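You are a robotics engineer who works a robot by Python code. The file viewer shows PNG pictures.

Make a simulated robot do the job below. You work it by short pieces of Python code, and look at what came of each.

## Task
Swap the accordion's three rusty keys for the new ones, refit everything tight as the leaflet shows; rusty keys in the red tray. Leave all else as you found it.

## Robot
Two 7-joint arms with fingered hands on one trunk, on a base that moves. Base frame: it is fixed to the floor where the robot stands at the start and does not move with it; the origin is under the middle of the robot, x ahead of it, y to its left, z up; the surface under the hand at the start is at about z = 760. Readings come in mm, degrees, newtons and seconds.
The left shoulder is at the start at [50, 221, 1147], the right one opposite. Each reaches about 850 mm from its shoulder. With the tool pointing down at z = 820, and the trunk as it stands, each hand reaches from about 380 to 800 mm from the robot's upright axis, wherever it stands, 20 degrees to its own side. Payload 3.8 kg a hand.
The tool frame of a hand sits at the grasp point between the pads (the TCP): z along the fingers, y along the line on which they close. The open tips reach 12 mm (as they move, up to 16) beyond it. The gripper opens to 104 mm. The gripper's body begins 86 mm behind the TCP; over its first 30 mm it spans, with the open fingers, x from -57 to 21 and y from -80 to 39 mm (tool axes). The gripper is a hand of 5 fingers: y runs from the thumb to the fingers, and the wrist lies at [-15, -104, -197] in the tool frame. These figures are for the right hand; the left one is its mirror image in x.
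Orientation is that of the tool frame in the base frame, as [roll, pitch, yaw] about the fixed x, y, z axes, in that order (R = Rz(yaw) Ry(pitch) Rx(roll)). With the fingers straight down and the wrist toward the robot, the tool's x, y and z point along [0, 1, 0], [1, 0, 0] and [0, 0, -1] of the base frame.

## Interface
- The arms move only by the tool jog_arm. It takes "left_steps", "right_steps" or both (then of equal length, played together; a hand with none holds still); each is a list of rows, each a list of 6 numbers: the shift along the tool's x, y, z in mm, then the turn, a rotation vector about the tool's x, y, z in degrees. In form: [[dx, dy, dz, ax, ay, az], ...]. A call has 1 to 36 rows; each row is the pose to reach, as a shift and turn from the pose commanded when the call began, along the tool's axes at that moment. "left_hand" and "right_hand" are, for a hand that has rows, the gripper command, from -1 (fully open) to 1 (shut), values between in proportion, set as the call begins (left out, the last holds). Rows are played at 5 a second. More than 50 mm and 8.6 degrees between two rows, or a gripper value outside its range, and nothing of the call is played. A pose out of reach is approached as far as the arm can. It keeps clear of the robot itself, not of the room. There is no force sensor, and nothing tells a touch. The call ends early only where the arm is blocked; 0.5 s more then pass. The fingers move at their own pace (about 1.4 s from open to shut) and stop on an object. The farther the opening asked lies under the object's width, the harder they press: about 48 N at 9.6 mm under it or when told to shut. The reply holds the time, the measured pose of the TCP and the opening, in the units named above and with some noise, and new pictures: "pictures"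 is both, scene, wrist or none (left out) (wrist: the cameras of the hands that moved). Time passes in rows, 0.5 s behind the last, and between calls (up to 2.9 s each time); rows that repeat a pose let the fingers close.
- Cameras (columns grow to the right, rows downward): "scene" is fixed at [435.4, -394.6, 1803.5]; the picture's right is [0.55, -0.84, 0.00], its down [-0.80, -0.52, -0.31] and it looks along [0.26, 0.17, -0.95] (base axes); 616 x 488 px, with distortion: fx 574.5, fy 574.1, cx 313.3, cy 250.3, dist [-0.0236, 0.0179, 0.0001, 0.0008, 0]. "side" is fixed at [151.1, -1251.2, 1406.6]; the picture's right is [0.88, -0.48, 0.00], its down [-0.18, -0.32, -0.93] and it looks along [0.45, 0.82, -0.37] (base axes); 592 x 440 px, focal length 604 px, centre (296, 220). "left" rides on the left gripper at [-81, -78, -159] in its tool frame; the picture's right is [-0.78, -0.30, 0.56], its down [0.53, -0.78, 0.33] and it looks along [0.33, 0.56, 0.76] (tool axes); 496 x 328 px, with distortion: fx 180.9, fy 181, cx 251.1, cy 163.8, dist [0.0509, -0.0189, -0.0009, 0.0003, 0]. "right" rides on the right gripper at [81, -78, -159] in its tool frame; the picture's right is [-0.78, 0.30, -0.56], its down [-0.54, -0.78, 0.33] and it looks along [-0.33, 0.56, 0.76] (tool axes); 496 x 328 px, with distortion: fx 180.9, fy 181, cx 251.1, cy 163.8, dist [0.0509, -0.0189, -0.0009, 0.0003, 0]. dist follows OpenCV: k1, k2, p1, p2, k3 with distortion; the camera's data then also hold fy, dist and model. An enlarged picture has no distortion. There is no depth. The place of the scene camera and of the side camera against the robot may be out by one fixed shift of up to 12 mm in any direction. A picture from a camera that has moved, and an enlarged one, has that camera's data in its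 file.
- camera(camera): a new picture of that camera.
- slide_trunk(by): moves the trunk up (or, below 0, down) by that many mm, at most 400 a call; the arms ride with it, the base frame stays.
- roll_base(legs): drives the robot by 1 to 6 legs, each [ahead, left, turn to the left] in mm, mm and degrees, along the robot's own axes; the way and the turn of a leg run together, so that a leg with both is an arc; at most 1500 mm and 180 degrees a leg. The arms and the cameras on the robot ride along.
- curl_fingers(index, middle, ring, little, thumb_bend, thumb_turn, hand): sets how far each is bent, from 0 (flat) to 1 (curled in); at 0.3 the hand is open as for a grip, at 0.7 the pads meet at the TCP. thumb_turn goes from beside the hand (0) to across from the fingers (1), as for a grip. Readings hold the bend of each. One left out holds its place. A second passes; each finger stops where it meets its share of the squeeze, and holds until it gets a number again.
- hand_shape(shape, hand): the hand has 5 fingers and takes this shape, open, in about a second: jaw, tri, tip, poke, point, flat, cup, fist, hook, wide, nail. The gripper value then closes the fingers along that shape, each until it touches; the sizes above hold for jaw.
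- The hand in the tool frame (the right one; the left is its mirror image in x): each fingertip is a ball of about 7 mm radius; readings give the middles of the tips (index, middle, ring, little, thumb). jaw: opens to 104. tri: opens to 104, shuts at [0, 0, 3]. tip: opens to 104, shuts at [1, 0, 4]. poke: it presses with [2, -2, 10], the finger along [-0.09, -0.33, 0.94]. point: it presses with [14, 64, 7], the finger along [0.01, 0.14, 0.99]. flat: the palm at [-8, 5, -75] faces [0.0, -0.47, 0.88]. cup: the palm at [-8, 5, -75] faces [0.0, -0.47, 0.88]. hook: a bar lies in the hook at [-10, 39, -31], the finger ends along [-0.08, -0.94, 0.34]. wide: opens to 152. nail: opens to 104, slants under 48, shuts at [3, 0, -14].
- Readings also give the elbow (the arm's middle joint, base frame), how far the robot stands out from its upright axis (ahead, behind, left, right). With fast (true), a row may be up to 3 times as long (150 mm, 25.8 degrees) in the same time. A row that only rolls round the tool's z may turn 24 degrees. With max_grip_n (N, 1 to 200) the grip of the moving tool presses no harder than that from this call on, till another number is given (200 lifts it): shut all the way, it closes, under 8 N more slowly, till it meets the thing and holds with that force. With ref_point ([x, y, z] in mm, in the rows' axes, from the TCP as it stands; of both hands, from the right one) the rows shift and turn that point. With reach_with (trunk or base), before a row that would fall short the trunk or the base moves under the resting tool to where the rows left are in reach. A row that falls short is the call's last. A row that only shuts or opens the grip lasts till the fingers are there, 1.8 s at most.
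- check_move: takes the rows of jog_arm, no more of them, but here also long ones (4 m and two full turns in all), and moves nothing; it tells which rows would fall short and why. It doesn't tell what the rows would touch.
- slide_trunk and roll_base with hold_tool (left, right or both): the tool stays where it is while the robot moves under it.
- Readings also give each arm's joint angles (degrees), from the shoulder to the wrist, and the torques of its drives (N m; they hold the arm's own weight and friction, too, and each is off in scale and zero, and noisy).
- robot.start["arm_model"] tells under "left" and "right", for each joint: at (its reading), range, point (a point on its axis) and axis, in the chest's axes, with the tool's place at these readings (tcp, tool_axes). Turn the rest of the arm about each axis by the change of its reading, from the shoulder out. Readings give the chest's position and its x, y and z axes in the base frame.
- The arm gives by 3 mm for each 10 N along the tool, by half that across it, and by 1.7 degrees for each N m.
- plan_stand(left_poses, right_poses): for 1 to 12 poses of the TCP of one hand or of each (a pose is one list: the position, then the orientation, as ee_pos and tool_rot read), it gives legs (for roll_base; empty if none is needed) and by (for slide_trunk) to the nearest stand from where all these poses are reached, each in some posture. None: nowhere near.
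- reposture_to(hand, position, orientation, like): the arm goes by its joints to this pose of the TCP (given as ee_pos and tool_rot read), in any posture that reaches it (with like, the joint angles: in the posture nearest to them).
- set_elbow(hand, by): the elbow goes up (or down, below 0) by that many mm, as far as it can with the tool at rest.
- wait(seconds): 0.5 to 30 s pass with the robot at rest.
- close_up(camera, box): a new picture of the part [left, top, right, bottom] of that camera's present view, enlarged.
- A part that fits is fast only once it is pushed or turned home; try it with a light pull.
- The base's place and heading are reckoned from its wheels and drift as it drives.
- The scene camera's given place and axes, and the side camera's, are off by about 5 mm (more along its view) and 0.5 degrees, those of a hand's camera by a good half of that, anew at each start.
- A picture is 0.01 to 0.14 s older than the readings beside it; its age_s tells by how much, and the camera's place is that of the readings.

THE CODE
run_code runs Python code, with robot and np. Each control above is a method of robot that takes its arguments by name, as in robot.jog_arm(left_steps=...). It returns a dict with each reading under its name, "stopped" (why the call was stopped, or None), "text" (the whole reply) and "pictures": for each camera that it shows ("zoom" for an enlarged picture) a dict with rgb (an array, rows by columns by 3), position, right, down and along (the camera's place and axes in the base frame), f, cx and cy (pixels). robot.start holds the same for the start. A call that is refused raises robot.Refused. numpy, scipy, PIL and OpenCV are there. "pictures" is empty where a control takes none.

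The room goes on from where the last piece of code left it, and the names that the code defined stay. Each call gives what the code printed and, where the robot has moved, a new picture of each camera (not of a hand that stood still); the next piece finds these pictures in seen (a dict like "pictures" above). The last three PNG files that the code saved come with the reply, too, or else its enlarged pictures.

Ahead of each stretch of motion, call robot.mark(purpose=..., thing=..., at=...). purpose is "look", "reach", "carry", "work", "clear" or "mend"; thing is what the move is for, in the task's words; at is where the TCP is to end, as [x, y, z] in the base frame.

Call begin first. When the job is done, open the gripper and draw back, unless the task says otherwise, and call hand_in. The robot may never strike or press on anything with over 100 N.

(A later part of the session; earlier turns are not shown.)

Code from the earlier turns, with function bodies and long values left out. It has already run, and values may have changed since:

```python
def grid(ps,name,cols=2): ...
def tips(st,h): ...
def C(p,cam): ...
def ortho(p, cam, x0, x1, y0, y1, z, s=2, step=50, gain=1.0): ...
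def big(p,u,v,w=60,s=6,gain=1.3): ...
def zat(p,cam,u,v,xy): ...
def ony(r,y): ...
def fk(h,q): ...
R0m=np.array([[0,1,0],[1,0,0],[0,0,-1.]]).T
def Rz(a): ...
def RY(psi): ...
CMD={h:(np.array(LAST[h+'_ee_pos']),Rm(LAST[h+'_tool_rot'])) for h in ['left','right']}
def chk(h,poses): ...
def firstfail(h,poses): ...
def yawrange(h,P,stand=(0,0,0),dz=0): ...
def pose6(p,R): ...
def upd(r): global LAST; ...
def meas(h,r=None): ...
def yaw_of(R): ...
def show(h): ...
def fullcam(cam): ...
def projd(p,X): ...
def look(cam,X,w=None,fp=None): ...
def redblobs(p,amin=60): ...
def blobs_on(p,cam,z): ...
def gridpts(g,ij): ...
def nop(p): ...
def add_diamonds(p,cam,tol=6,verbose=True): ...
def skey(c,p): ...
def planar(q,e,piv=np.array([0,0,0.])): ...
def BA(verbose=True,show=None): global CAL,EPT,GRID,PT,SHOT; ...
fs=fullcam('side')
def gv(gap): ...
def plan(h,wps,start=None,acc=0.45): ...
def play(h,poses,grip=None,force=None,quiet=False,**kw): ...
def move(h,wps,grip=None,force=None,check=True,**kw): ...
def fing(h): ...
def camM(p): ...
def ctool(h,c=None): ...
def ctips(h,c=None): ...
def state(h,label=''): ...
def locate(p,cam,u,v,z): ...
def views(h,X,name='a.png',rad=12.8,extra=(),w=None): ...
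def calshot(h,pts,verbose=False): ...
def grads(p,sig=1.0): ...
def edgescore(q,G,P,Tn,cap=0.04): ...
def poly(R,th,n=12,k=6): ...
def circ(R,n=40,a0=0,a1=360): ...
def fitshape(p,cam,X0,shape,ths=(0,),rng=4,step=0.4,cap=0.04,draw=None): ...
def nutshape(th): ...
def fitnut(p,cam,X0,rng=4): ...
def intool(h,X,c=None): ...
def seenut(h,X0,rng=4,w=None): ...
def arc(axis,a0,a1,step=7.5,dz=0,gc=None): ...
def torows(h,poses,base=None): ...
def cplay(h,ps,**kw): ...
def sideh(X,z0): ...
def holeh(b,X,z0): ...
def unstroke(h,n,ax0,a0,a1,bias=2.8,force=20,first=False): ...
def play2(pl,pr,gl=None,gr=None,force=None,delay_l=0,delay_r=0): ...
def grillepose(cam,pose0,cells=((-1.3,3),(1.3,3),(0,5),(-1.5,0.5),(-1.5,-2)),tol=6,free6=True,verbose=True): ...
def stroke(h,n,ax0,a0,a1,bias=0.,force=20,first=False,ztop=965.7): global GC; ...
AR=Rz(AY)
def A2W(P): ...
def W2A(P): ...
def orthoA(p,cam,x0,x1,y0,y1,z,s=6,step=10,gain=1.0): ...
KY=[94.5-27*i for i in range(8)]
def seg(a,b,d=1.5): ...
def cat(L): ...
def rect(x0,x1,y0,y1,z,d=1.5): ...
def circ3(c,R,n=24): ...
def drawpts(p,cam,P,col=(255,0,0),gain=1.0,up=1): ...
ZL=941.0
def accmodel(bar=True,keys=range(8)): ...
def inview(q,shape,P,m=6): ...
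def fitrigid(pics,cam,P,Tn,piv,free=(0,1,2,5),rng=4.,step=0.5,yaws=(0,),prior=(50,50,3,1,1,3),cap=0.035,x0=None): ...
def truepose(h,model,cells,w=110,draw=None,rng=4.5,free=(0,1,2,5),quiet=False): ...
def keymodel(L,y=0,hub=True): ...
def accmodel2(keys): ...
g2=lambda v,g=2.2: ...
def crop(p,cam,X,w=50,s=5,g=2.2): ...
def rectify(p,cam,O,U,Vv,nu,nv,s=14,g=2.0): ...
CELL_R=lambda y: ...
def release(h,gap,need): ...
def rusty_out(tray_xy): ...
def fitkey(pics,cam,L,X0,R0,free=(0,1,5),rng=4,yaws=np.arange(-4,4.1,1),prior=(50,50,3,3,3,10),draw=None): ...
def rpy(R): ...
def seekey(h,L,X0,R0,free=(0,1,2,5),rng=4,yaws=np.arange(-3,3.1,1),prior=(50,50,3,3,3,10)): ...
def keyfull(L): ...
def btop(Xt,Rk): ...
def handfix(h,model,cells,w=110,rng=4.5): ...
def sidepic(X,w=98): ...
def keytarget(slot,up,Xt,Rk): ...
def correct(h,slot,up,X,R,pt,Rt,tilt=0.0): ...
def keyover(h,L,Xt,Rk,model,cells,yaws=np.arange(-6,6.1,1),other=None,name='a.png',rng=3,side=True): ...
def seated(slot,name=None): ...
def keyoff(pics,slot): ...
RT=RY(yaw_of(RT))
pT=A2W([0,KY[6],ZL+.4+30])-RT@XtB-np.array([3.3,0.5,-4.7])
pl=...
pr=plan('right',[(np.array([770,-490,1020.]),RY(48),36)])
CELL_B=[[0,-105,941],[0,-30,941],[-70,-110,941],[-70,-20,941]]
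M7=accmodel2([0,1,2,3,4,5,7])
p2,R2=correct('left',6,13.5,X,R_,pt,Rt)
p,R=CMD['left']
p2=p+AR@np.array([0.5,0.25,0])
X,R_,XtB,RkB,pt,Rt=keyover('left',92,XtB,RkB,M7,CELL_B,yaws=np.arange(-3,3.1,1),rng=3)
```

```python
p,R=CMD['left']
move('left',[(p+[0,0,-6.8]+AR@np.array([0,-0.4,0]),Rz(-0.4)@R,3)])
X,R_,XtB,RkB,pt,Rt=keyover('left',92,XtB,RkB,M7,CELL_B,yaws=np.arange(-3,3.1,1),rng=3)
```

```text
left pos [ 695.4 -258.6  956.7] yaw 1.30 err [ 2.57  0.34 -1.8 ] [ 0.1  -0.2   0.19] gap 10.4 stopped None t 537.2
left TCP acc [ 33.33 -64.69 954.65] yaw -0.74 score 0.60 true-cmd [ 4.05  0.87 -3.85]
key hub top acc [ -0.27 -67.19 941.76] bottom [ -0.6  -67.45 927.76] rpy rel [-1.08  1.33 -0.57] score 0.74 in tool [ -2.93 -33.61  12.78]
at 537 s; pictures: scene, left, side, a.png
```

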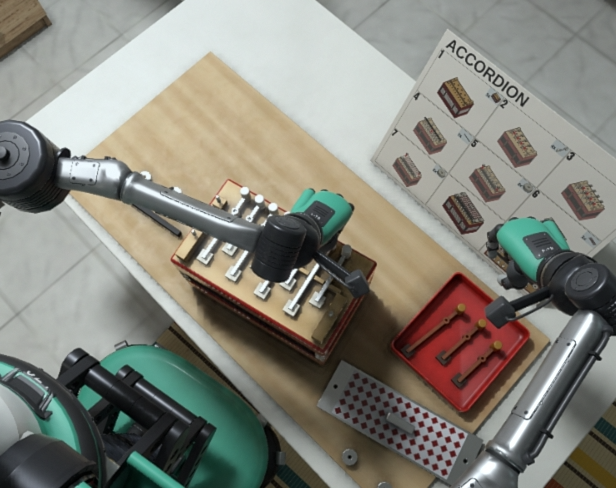

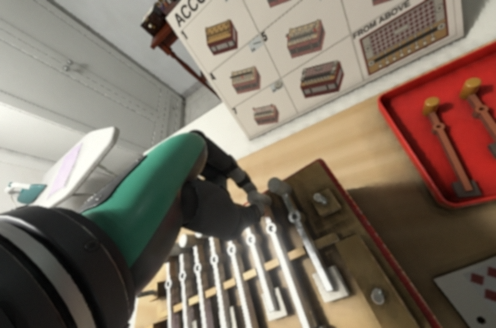

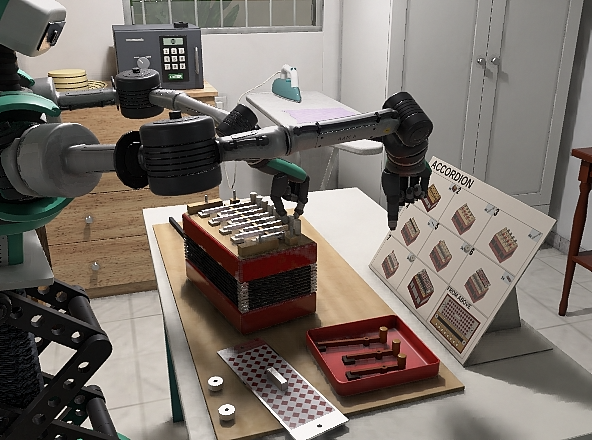

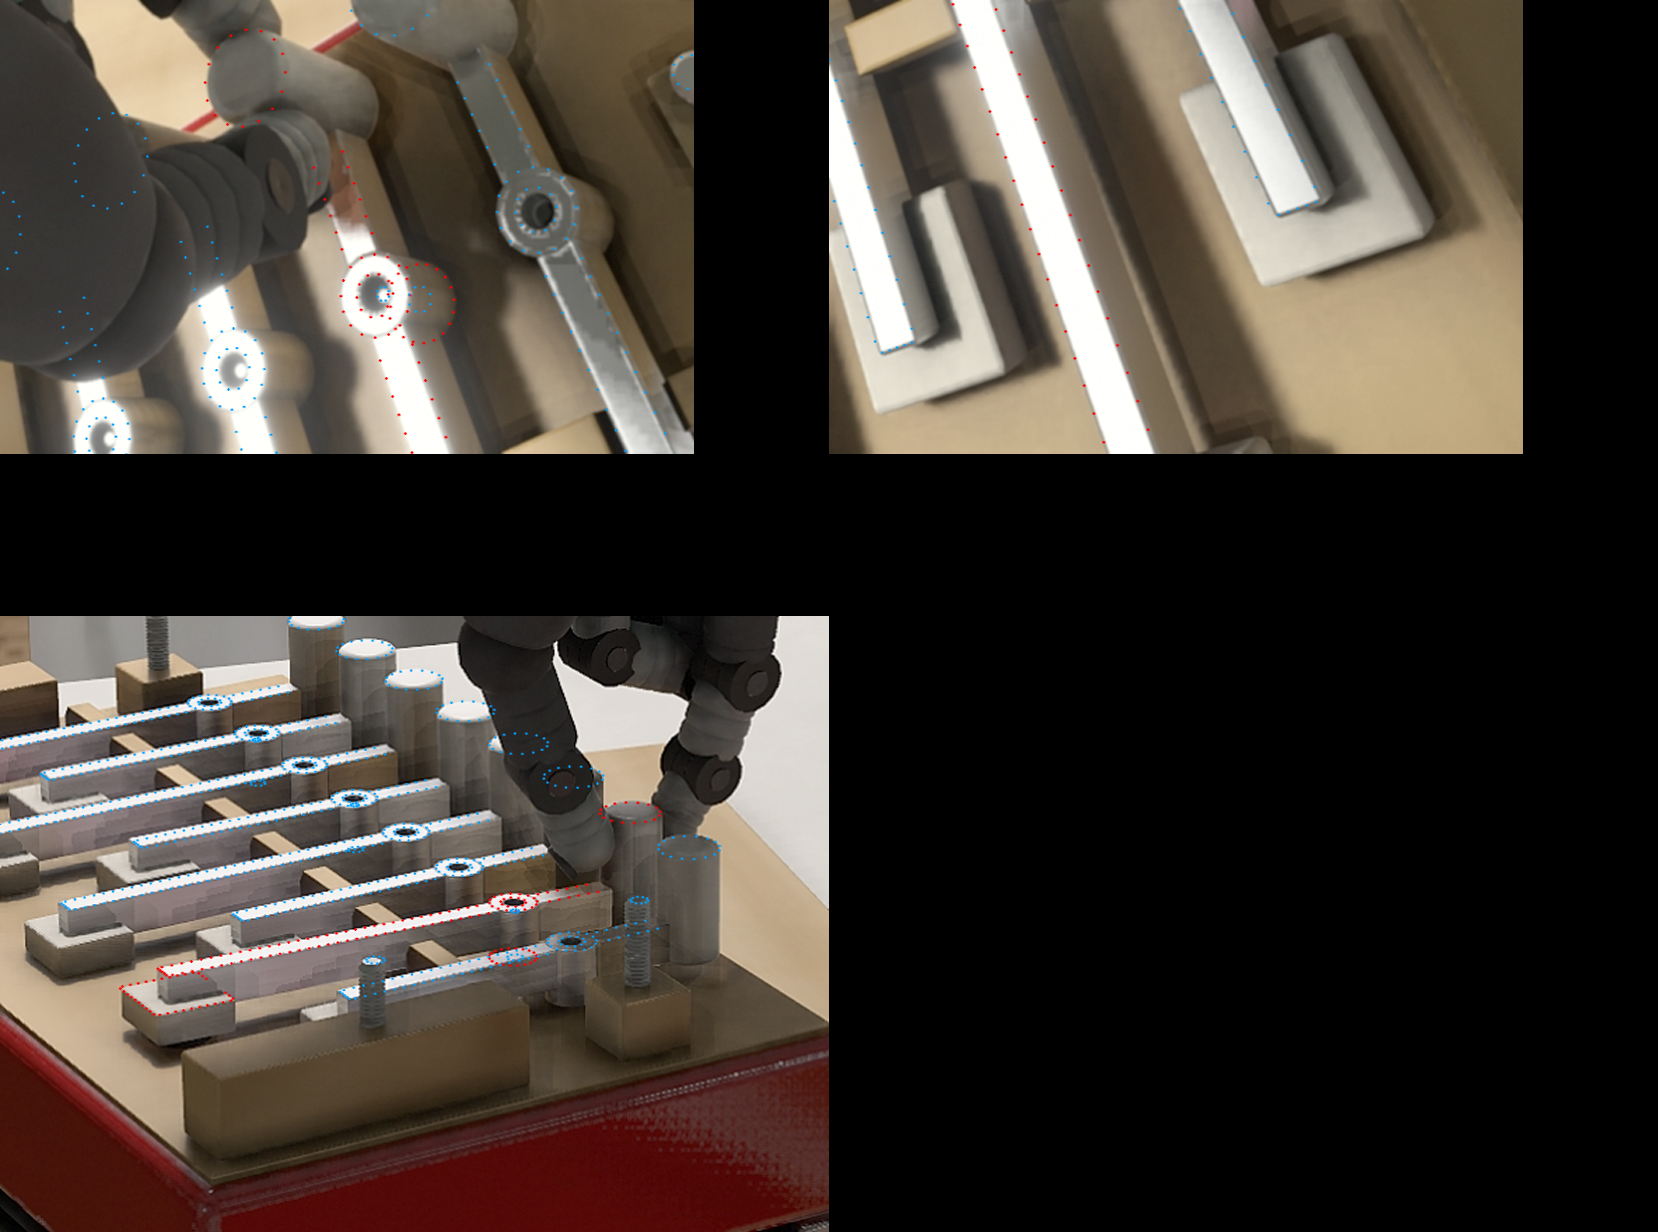

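```python
p,R=CMD['left']
robot.mark(purpose='clear',thing='new long key',at=list(p+[0,0,55]))
move('left',[(p+[0,0,2.3],R,3.0)])
release('left',25,36)
p,R=CMD['left'];Rb=RY(-1.8)
robot.mark(purpose='mend',thing='black bar',at=[604,153,818])
move('left',[(p+[0,0,22],R,14),(p+[-3,12,55],R,30),(np.array([655,-20,1015.]),RY(0),42),(np.array([628,120,995.]),Rb,42),(np.array([614,150,925.]),Rb,42),(np.array([604,153,818.]),Rb,36)])
ims=seated(6)
c=fullcam('left')
a=look('left',np.array([605,130,778.]),fp=c,w=110);b=look('left',np.array([603,40,778.]),fp=c,w=110)
grid(ims+[a['rgb'],b['rgb']],'a.png',2)
```

```text
left pos [ 695.8 -258.9  957.1] yaw 1.30 err [ 2.97  0.04 -3.7 ] [ 0.2  -0.2   0.19] gap 10.3 stopped None t 537.9
released: tips apart 41.1 t 539.4
left pos [606.4 151.8 815.8] yaw -1.70 err [ 2.4 -1.2 -2.2] [0.  0.  0.1] gap 26.5 stopped None t 543.9
key 7 off its seat by [ 0.34  0.14  0.29 -0.38 -0.13  0.57] score 0.89
at 544 s; pictures: scene, left, side, a.png
```

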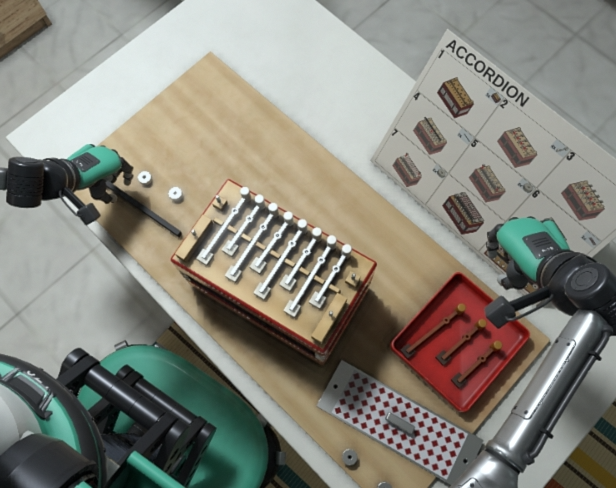

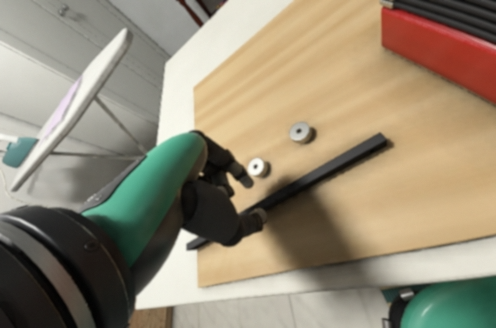

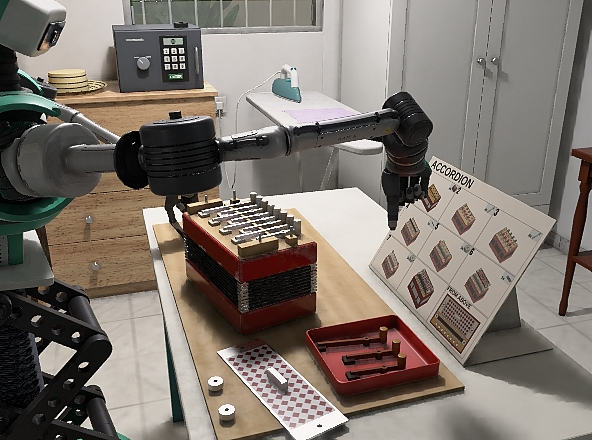

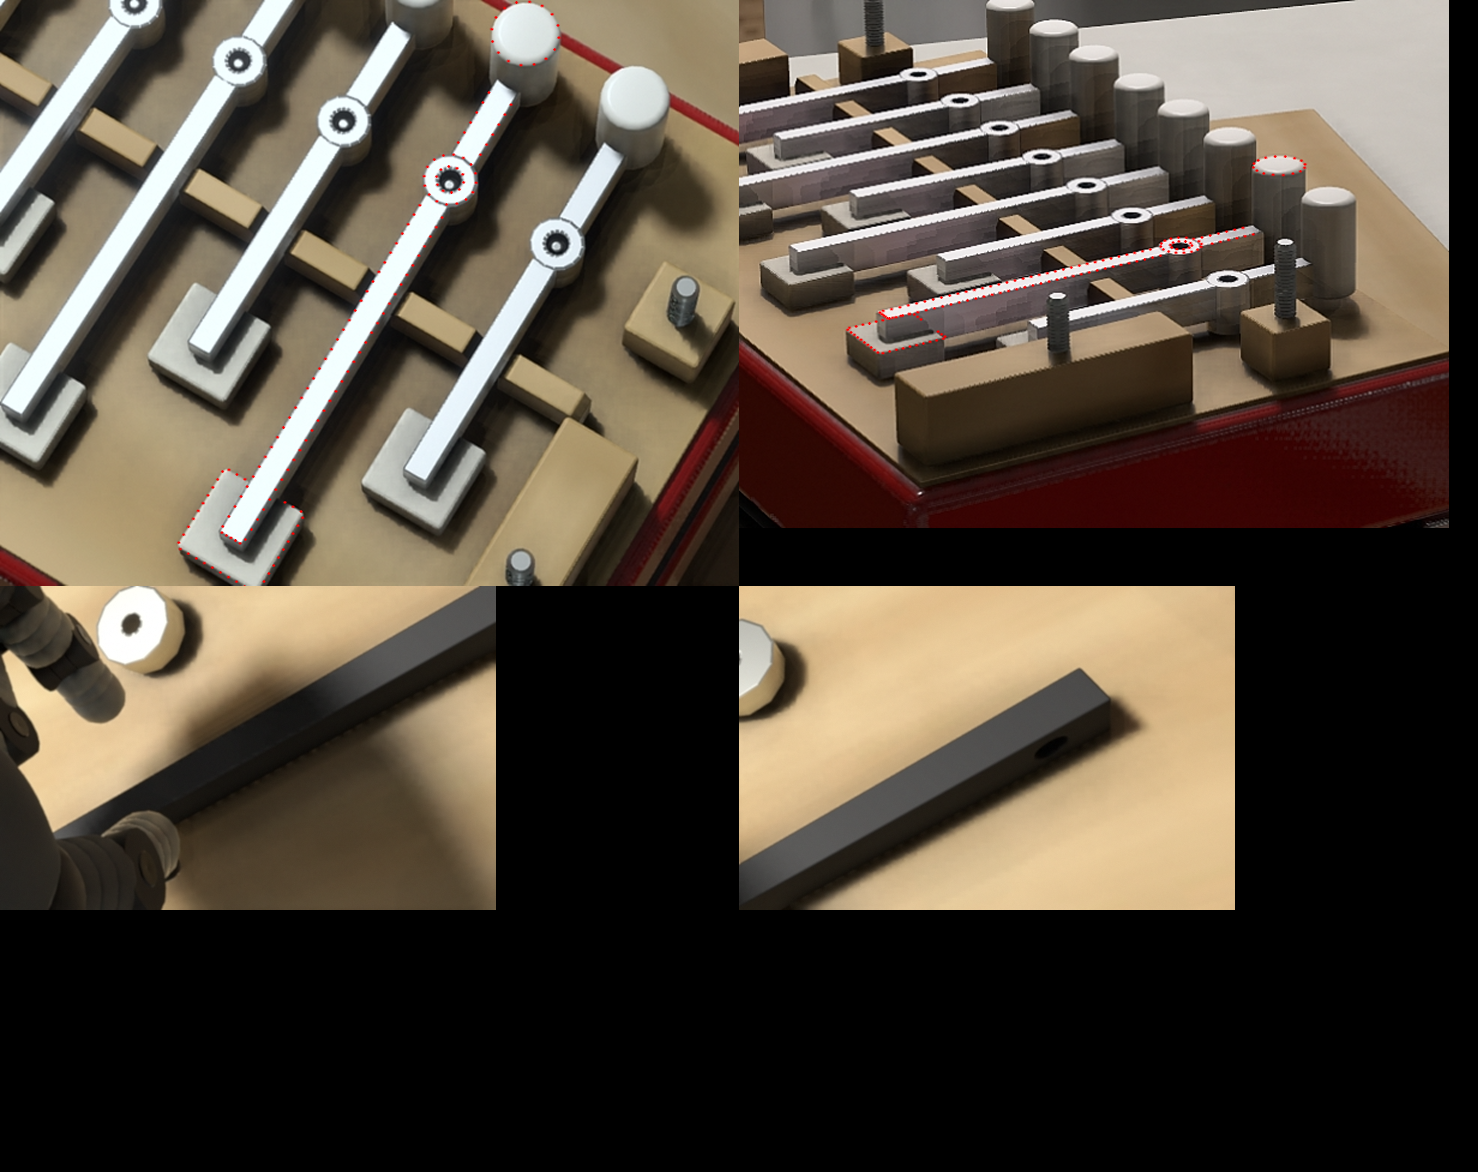

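```python
def barmodel(w,t,holes=True):
    """local frame: origin at the middle of the top face; x across, y along; w wide, t tall"""
    L=[rect(-w/2,w/2,-137.5,137.5,0,2.5),seg([-w/2,-137.5,-t],[-w/2,137.5,-t],5)]
    for s in(-1,1):
        L+=[seg([-w/2,s*137.5,0],[w/2,s*137.5,0],.5)]
        if holes: L.append(circ3([0,s*125,0],3.9,24))
    return cat(L)
def seebar(h,X0,R0,w,t,ys=(-115,-45,115),free=(0,1,5),rng=5,yaws=np.arange(-3,3.1,.5),prior=(50,50,3,3,3,10),W=110):
    c=fullcam(h);pics=[look(h,X0+R0@[0,y,0],fp=c,w=W) for y in ys]
    P,Tn=barmodel(w,t,w>12);Pw=X0+P@R0.T
    x,s,fn,Rr=fitrigid(pics,h,Pw,Tn@R0.T,X0.copy(),free=free,rng=rng,yaws=yaws,prior=prior)
    X=X0+x[:3];R=Rr@R0;p,Rt=ctool(h,c);Xt=Rt.T@(X-p)
    print('bar top middle',X,'rpy',rpy(R),'score %.2f'%s,'| in tool',Xt,'rel rpy',rpy(R0m@Rt.T@R),'| cam TCP',p)
    return X,R,Xt,Rt.T@R,[drawpts(q,h,fn(Pw),gain=1.8,up=1.3) for q in pics]
Xb,Rbar,Xtb,Rkb,ims=seebar('left',np.array([604.5,151.5,782.6]),Rz(-1.8),10,16)
Xb2,Rbar2,Xtb2,Rkb2,ims2=seebar('left',Xb,Rbar,10,16,free=(0,1,2,5),rng=1,yaws=(0,),prior=(50,50,20,3,3,10))
X1,th1,t1,imn=seenut('left',np.r_[PT['pB1'][:2]-[2.5,2.5],780.5],rng=5)
X2,th2,t2,imn2=seenut('left',np.r_[PT['pG1'][:2]-[2.5,2.5],780.5],rng=5)
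grid(ims+[imn,imn2],'a.png',3)
```

```text
bar top middle [606.93 154.64 782.6 ] rpy [ 0.    0.   -1.78] score 0.54 | in tool [ 2.44  1.26 29.83] rel rpy [ 0.21  0.12 -0.14] | cam TCP [605.55 152.35 812.43]
bar top middle [606.95 154.63 782.52] rpy [ 0.    0.   -1.77] score 0.55 | in tool [ 2.43  1.28 29.91] rel rpy [ 0.21  0.12 -0.13] | cam TCP [605.55 152.35 812.43]
nut [658.31 146.94 780.5 ] facet 27.1 score 0.75 in tool [-3.78 52.84 32.06]
nut [664.59  75.29 780.5 ] facet 12.7 score 0.63 in tool [-75.22  61.15  32.33]
at 544 s; pictures: a.png
```

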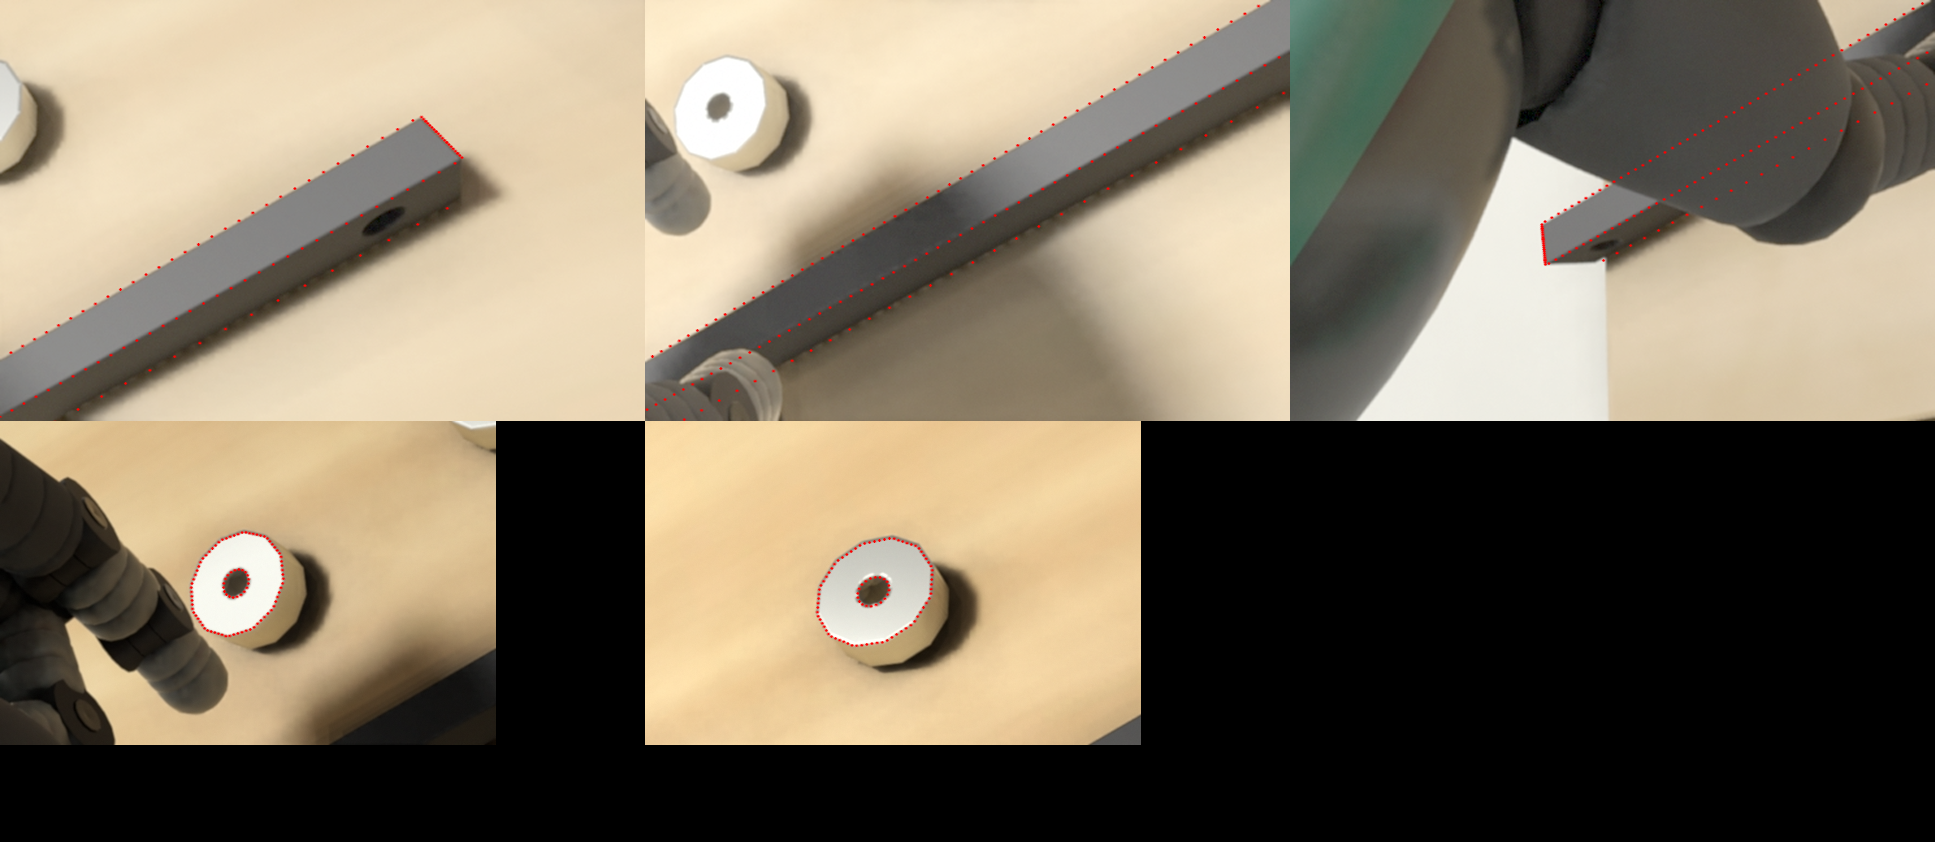

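```python
p,R=CMD['left'];tgt=p+R@(Xtb-np.array([-0.7,-0.7,-1.6]))
robot.mark(purpose='mend',thing='black bar',at=list(tgt))
move('left',[(tgt+[0,0,9],R,14),(tgt,R,6)])
play('left',[CMD['left']],grip=1.0,force=16)
fing('left')
BSET=np.array([571.,126.,tgt[2]]);R0_=RY(0.5)
robot.mark(purpose='mend',thing='black bar',at=list(BSET))
move('left',[(tgt+[-3,-2.5,2],R,5),(BSET+[3,2.5,2],R0_,14),(BSET,R0_,4)])
release('left',30,40)
c=fullcam('left');pt,Rt=ctool('left',c)
Xb,Rbar,Xtb,Rkb,ims=seebar('left',pt+Rt@[-0.7,-0.7,-1.6],Rz(0.5),10,16,free=(0,1,2,5),prior=(50,50,3,3,3,10),yaws=np.arange(-6,6.1,.5))
grid(ims,'a.png',3);fing('left')
```

```text
left pos [607.5 156.8 784.5] yaw -1.70 err [ 1.45  0.72 -2.07] [0.  0.  0.1] gap 26.5 stopped None t 545.2
left pos [607.4 156.8 784.5] yaw -1.70 err [ 1.35  0.72 -2.07] [0.  0.  0.1] gap 4.7 stopped None t 546.7
left tip tips [[-1.2, 8.4, 4.5], [8.7, -2.9, -51.2], [23.8, -7.3, -59.6], [35.6, -7.8, -66.1], [0.6, -10.6, 2.7]] bend [0.68, 0.96, 0.98, 0.99, 0.67, 1.0] elbow [341.8, 416.2, 1103.7] q [82.1, 72.7, -106.4, 126.9, -152.7, 53.8, -102.7] tau [8.78, 1.21, 6.85, 1.43, -0.47, -0.08, -0.09]
left pos [573.3 126.  784.4] yaw 0.30 err [ 2.3   0.   -2.17] [ 0.1  0.1 -0.2] gap 4.1 stopped None t 548.2
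released: tips apart 44.7 t 549.9
bar top middle [568.64 124.87 784.54] rpy [ 0.    0.   -5.53] score 0.19 | in tool [-0.83 -4.92 -2.46] rel rpy [ 0.08 -0.07 -6.03] | cam TCP [573.55 125.74 782.07]
left tip tips [[0.0, 22.0, 4.5], [8.0, -3.3, -49.2], [24.9, -7.1, -56.4], [35.6, -8.2, -61.8], [0.4, -22.7, 2.9]] bend [0.58, 0.94, 0.95, 0.96, 0.59, 1.0] elbow [350.1, 413.9, 1100.6] q [79.3, 70.4, -106.4, 133.4, -157.9, 62.5, -94.8] tau [8.18, 1.73, 6.14, 1.91, -0.5, 0.02, -0.07]
at 550 s; pictures: scene, left, side, a.png
```

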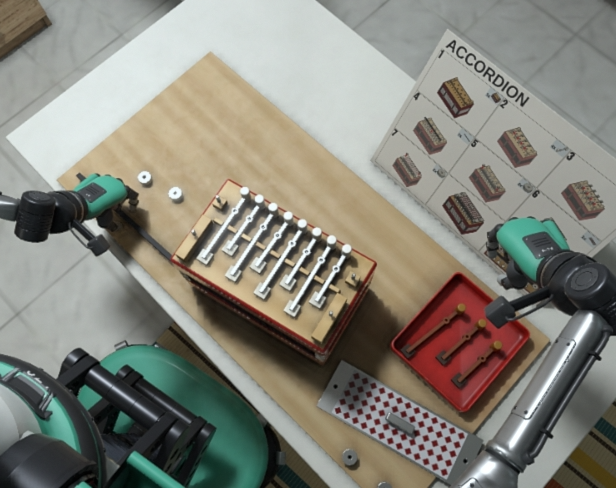

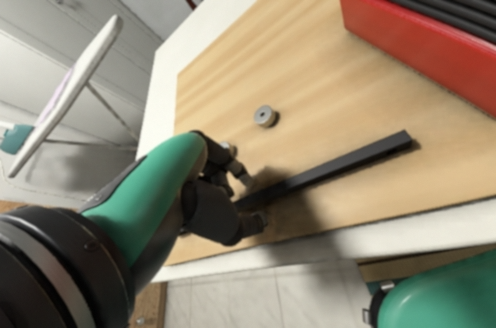

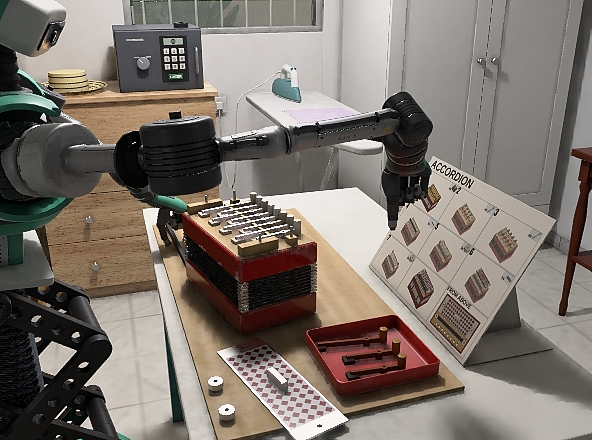

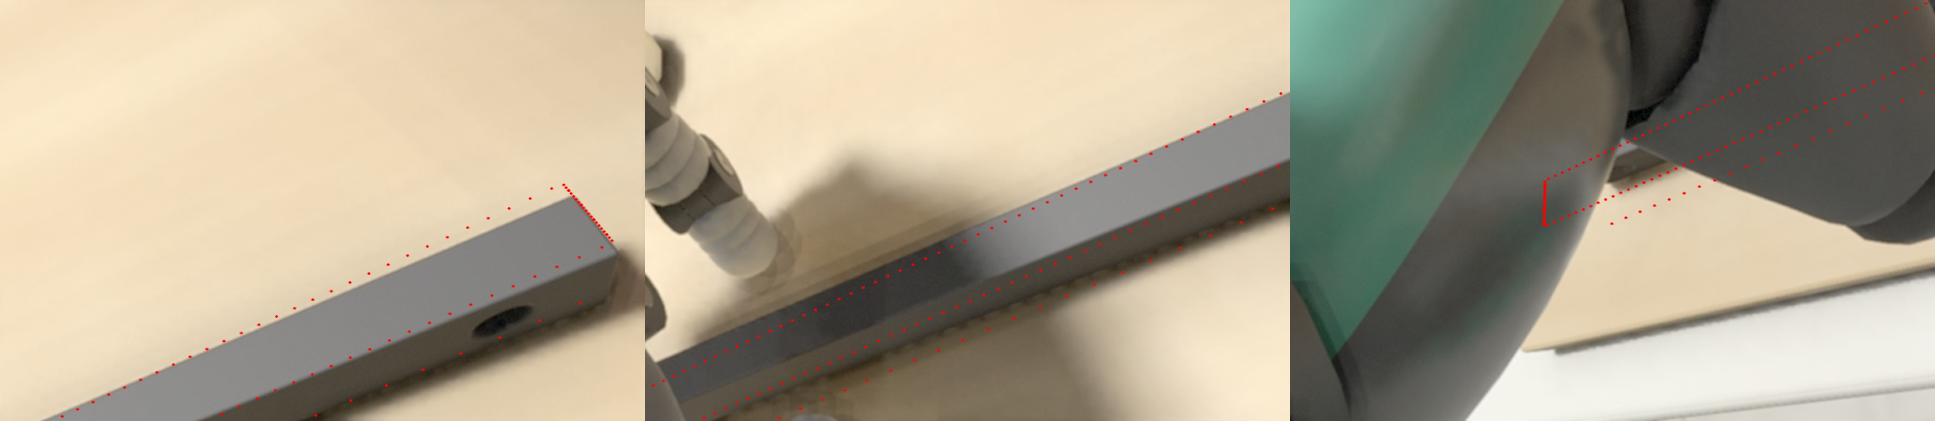

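```python
Xb,Rbar,Xtb,Rkb,ims=seebar('left',np.r_[573,125,782.6],Rz(-8),10,16,free=(0,1,2,5),prior=(50,50,3,3,3,20),yaws=np.arange(-4,4.1,.5))
grid(ims,'a.png',3)
```

```text
bar top middle [573.01 123.57 781.91] rpy [ 0.    0.   -7.71] score 0.39 | in tool [-2.16 -0.56  0.17] rel rpy [ 0.08 -0.06 -8.21] | cam TCP [573.55 125.74 782.07]
at 550 s; pictures: a.png
```

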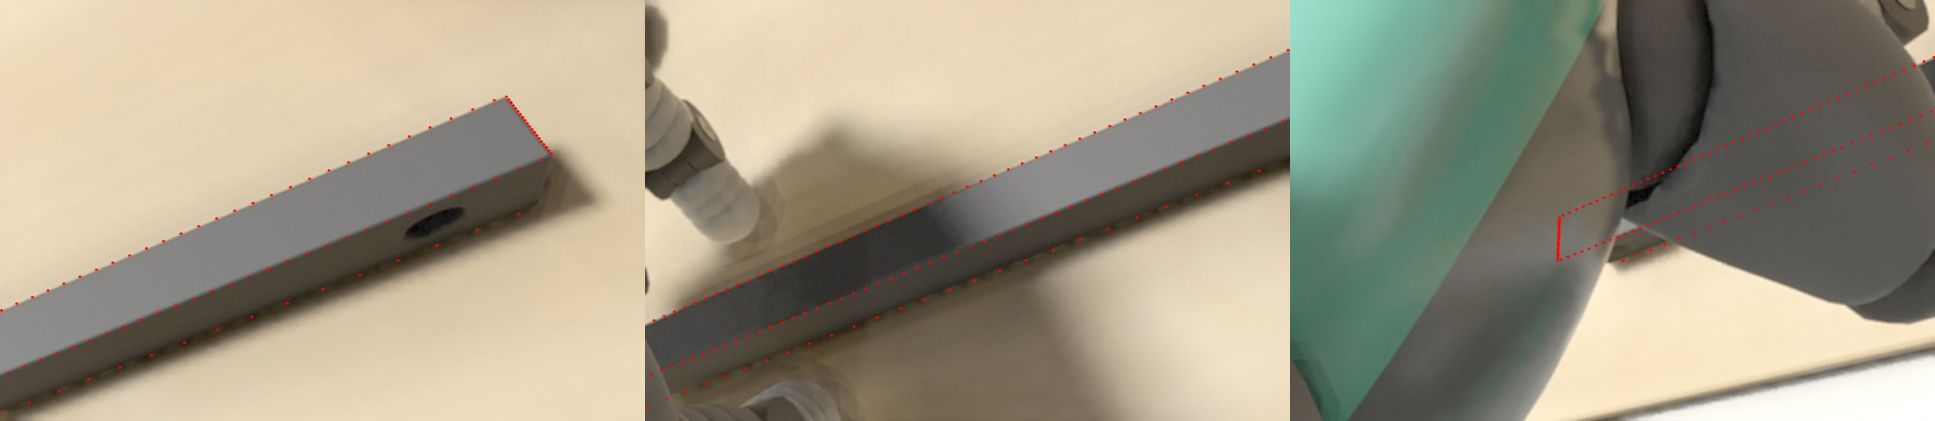

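```python
p,R=CMD['left'];off=np.array([573.55,125.74,782.07])-p
n_=Rbar[:,0];Rp=RY(-7.7);base=np.r_[Xb[:2],782.07-1.3]-off
a=base+n_*8.5;b=base+n_*10.7;e=b+n_*14.5+[0,0,11]
robot.mark(purpose='mend',thing='black bar',at=list(e))
move('left',[(a,Rp,5,4),(b,Rp,3),(e,Rp,3.5)])
c=fullcam('left');pt,Rt=ctool('left',c)
Xb,Rbar,Xtb,Rkb,ims=seebar('left',np.r_[(Xb+n_*13)[:2],776.4],Rbar,16,10,free=(0,1,2,5),prior=(50,50,3,3,3,20),yaws=np.arange(-4,4.1,.5),rng=7)
grid(ims,'a.png',3);fing('left')
```

```text
left pos [598.5 119.3 793.1] yaw -7.90 err [ 3.07 -1.15 -3.17] [ 0.2  -0.03 -0.2 ] gap 29.4 stopped None t 552.4
bar top middle [583.7  121.55 779.28] rpy [ 0.    0.   -8.08] score 0.38 | in tool [ -1.03 -13.87  13.64] rel rpy [-0.04  0.17 -0.49] | cam TCP [597.54 120.74 792.96]
left tip tips [[0.0, 22.0, 4.5], [8.2, -4.2, -47.7], [24.9, -7.1, -56.4], [35.6, -8.2, -61.8], [0.4, -22.7, 2.9]] bend [0.58, 0.93, 0.95, 0.96, 0.59, 1.0] elbow [353.7, 412.6, 1105.3] q [81.9, 69.9, -105.2, 129.7, -152.0, 55.5, -105.6] tau [9.12, 1.81, 6.72, 1.46, -0.41, -0.1, -0.12]
at 552 s; pictures: scene, left, side, a.png
```

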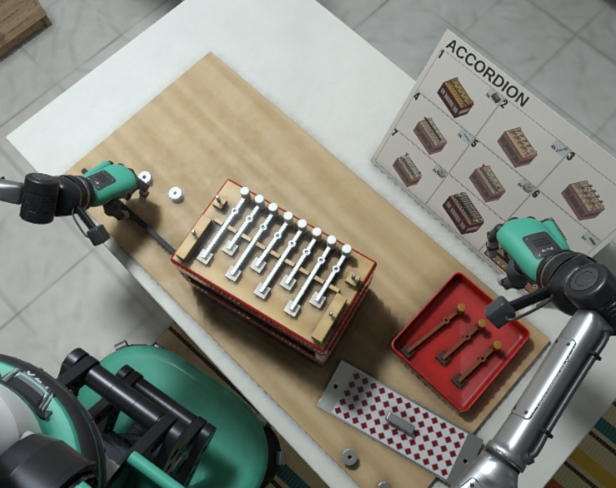

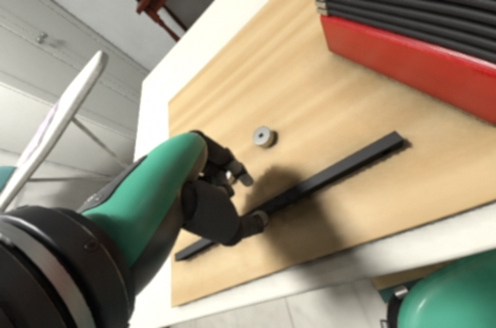

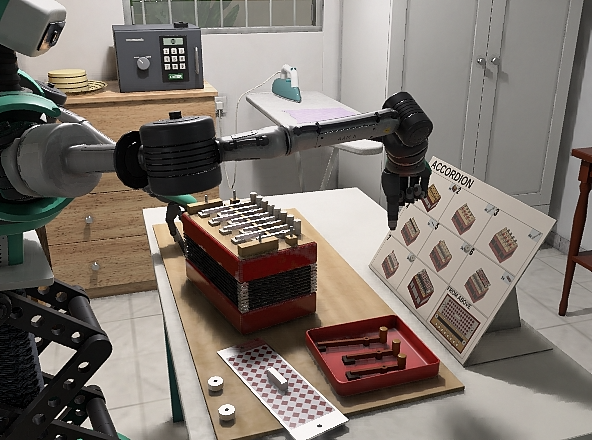

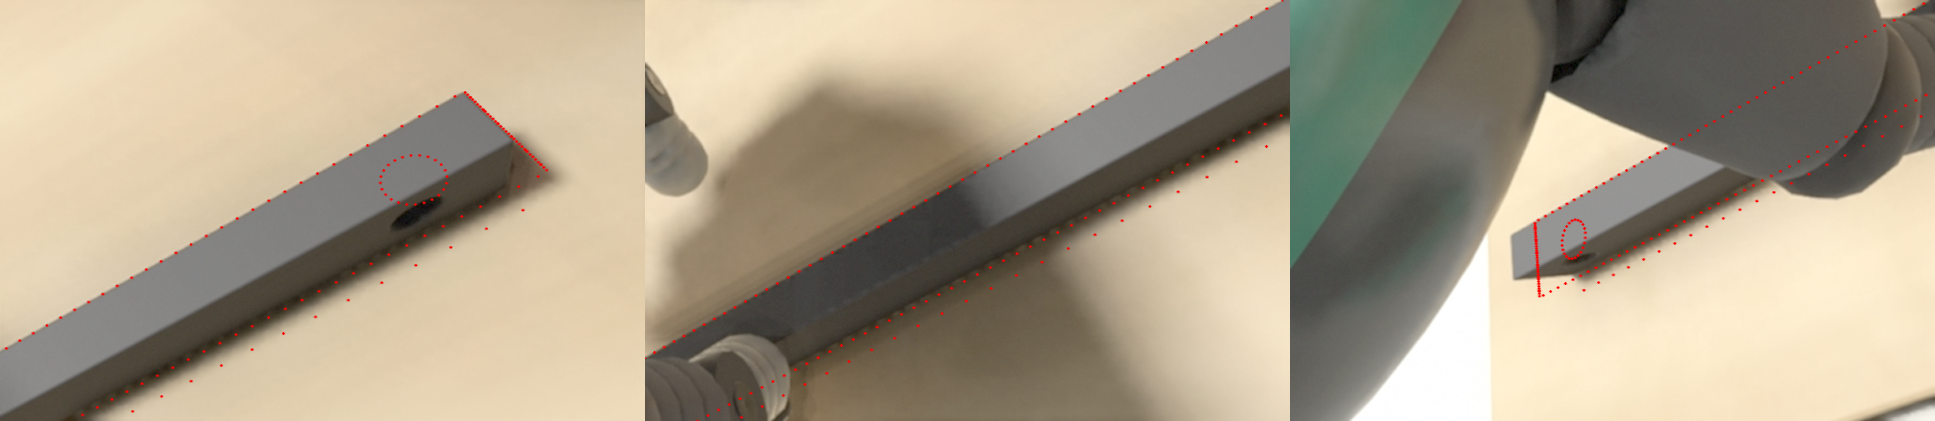

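```python
Xb,Rbar,Xtb,Rkb,ims=seebar('left',np.r_[585,122,782.4],Rz(-8),10,16,free=(0,1,2,5),prior=(50,50,10,3,3,20),yaws=np.arange(-4,4.1,.5))
c=fullcam('left');T_=ctips('left',c);print(T_)
a=look('left',T_[0],fp=c,w=60)
ims.append(drawpts(a,'left',np.r_[T_[0]+circ3([0,0,0],7,20)[0],[T_[0]+[0,0,-7]]],gain=1.6,up=1.3))
b=look('side',T_[4],fp=fs,w=98)
ims.append(drawpts(b,'side',np.r_[[T_[4]],[T_[4]+[0,0,-7]]],gain=2))
grid(ims,'a.png',3)
```

```text
bar top middle [586.59 126.61 781.69] rpy [ 0.    0.   -8.09] score 0.50 | in tool [  4.37 -11.66  11.24] rel rpy [-0.04  0.17 -0.5 ] | cam TCP [597.54 120.74 792.96]
[[619.36 117.83 788.53]
 [594.31 129.4  840.65]
 [593.61 146.34 849.36]
 [593.92 157.09 854.76]
 [575.1  124.13 789.99]]
at 552 s; pictures: a.png
```

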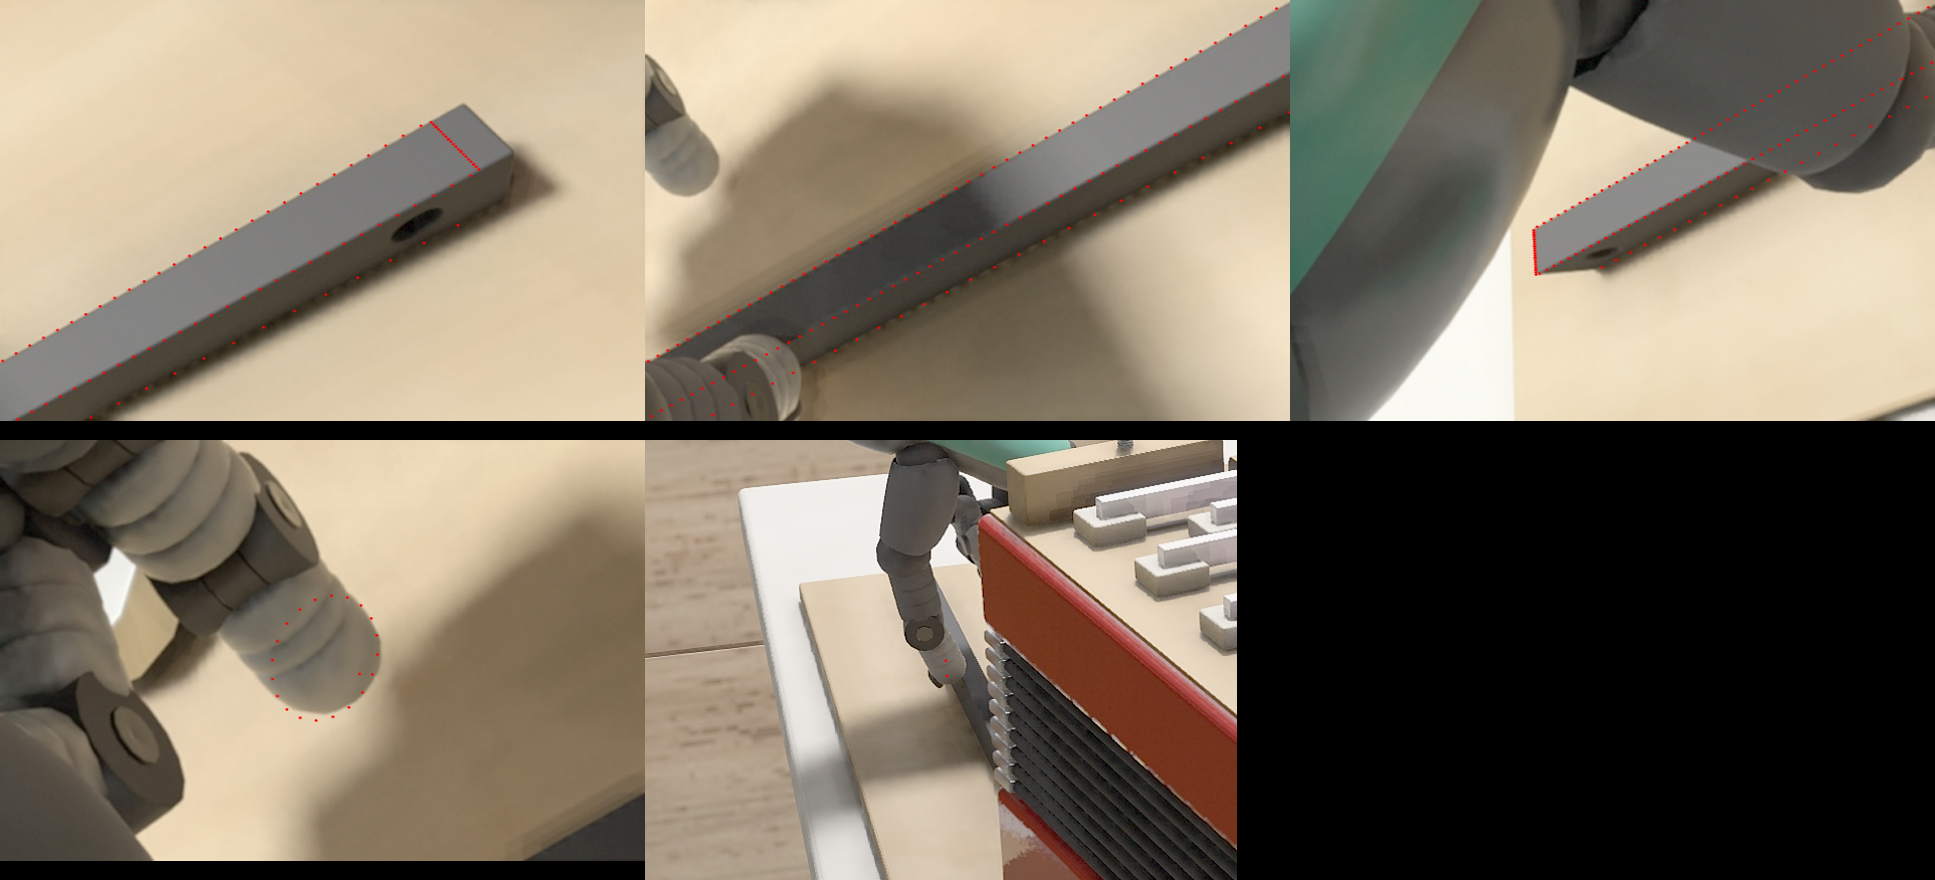

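```python
c=fullcam('left');pics=[look('left',np.r_[585,122,782.4]+Rz(-8)@[0,y,0],fp=c,w=110) for y in(-115,-45,115)]
P,Tn=barmodel(10,16,False)
Ph=cat([(lambda q:(np.c_[np.full(24,-5.),s*125+q[0][:,0],-8+q[0][:,1]],np.c_[np.zeros(24),q[1][:,0],q[1][:,1]]))(circ3([0,0,0],3.9,24)) for s in(-1,1)])
P=np.r_[P,Ph[0]];Tn=np.r_[Tn,Ph[1]];res=[]
for z in (781,783,785,787):
    X0=np.r_[585,122,z];R0=Rz(-8);Pw=X0+P@R0.T
    x,s,fn,Rr=fitrigid(pics,'left',Pw,Tn@R0.T,X0.copy(),free=(0,1,2,3,4,5),rng=6,yaws=(-.5,0,.5),prior=(50,50,20,10,30,20))
    print(z,X0+x[:3],rpy(Rr@R0),s);res.append((s,X0+x[:3],Rr@R0,fn(Pw)))
s,Xb,Rbar,Pw=max(res,key=lambda r:r[0]);print(intool('left',Xb,c))
grid([drawpts(q,'left',Pw,gain=1.8,up=1.3) for q in pics],'a.png',3)
```

```text
781 [585.63 120.86 782.07] [ 1.69 -0.92 -7.46] 0.5478625030465833
783 [585.56 121.15 782.36] [ 1.48 -0.54 -7.53] 0.5466745423157456
785 [585.4  121.83 783.12] [ 0.93  4.92 -7.66] 0.5538557594961989
787 [584.   122.51 786.84] [ 1.78  5.42 -7.22] 0.5355274932820595
[ -0.53 -12.2    9.8 ]
at 552 s; pictures: a.png
```

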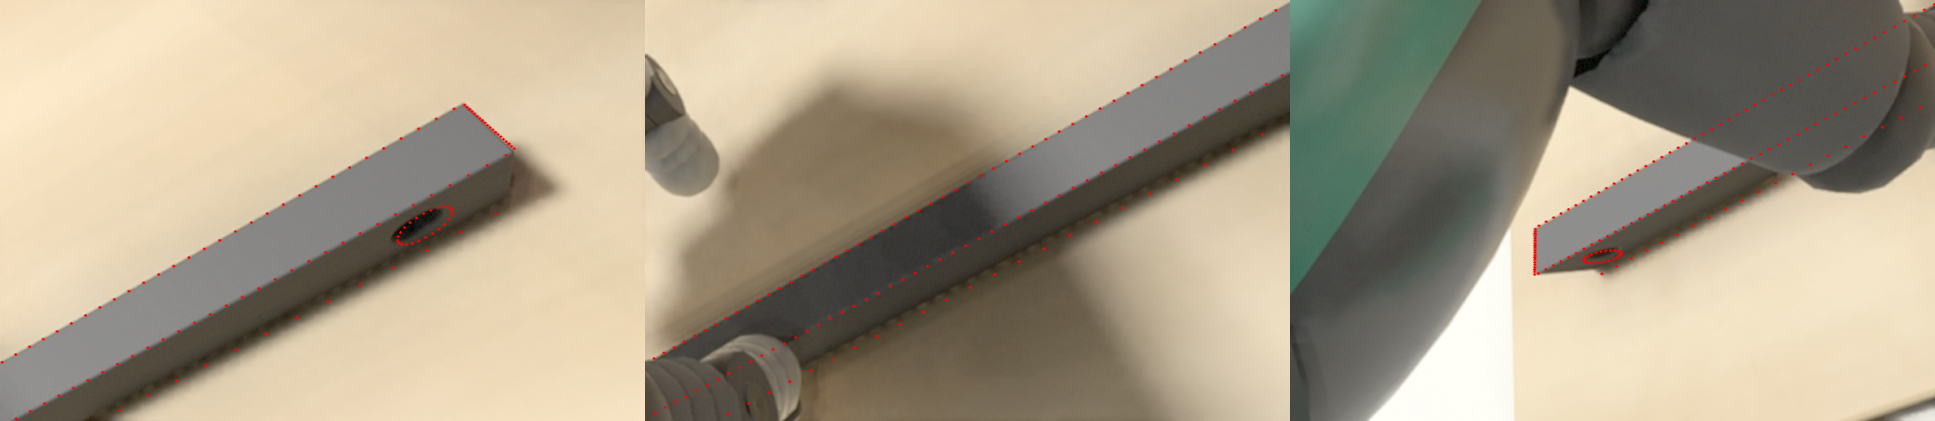

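```python
res=[]
P,Tn=barmodel(10,16,False);m=P[:,2]==0;P=P[m];Tn=Tn[m]
for z in (781,782.5,784,785.5,787):
    X0=np.r_[585,122,z];R0=Rz(-8);Pw=X0+P@R0.T
    x,s,fn,Rr=fitrigid(pics,'left',Pw,Tn@R0.T,X0.copy(),free=(0,1,2,5),rng=6,yaws=(-.5,0,.5),prior=(50,50,50,10,30,20))
    print(z,X0+x[:3],rpy(Rr@R0),s,intool('left',X0+x[:3],c));res.append((s,X0+x[:3],Rr@R0,fn(Pw)))
s,Xb,Rbar,Pw=max(res,key=lambda r:r[0])
grid([drawpts(q,'left',Pw,gain=1.8,up=1.3) for q in pics],'a.png',3)
for k in range(4): print(ctool('left')[0])
print(CMD['left'][0])
```

```text
781 [586.13 121.82 781.13] [ 0.    0.   -8.09] 0.5727639563462297 [ -0.44 -11.49  11.8 ]
782.5 [584.98 123.1  784.46] [ 0.   0.  -8.1] 0.6173786412648427 [  0.68 -12.79   8.46]
784 [584.98 123.1  784.46] [ 0.   0.  -8.1] 0.6143973571581866 [  0.67 -12.79   8.46]
785.5 [584.98 123.09 784.45] [ 0.   0.  -8.1] 0.6148340476423266 [  0.67 -12.79   8.47]
787 [584.98 123.09 784.45] [ 0.   0.  -8.1] 0.6111803099599213 [  0.67 -12.78   8.47]
[597.54 120.74 792.96]
[597.54 120.74 792.96]
[597.54 120.74 792.96]
[597.54 120.74 792.96]
[595.43 120.45 796.27]
at 552 s; pictures: a.png
```

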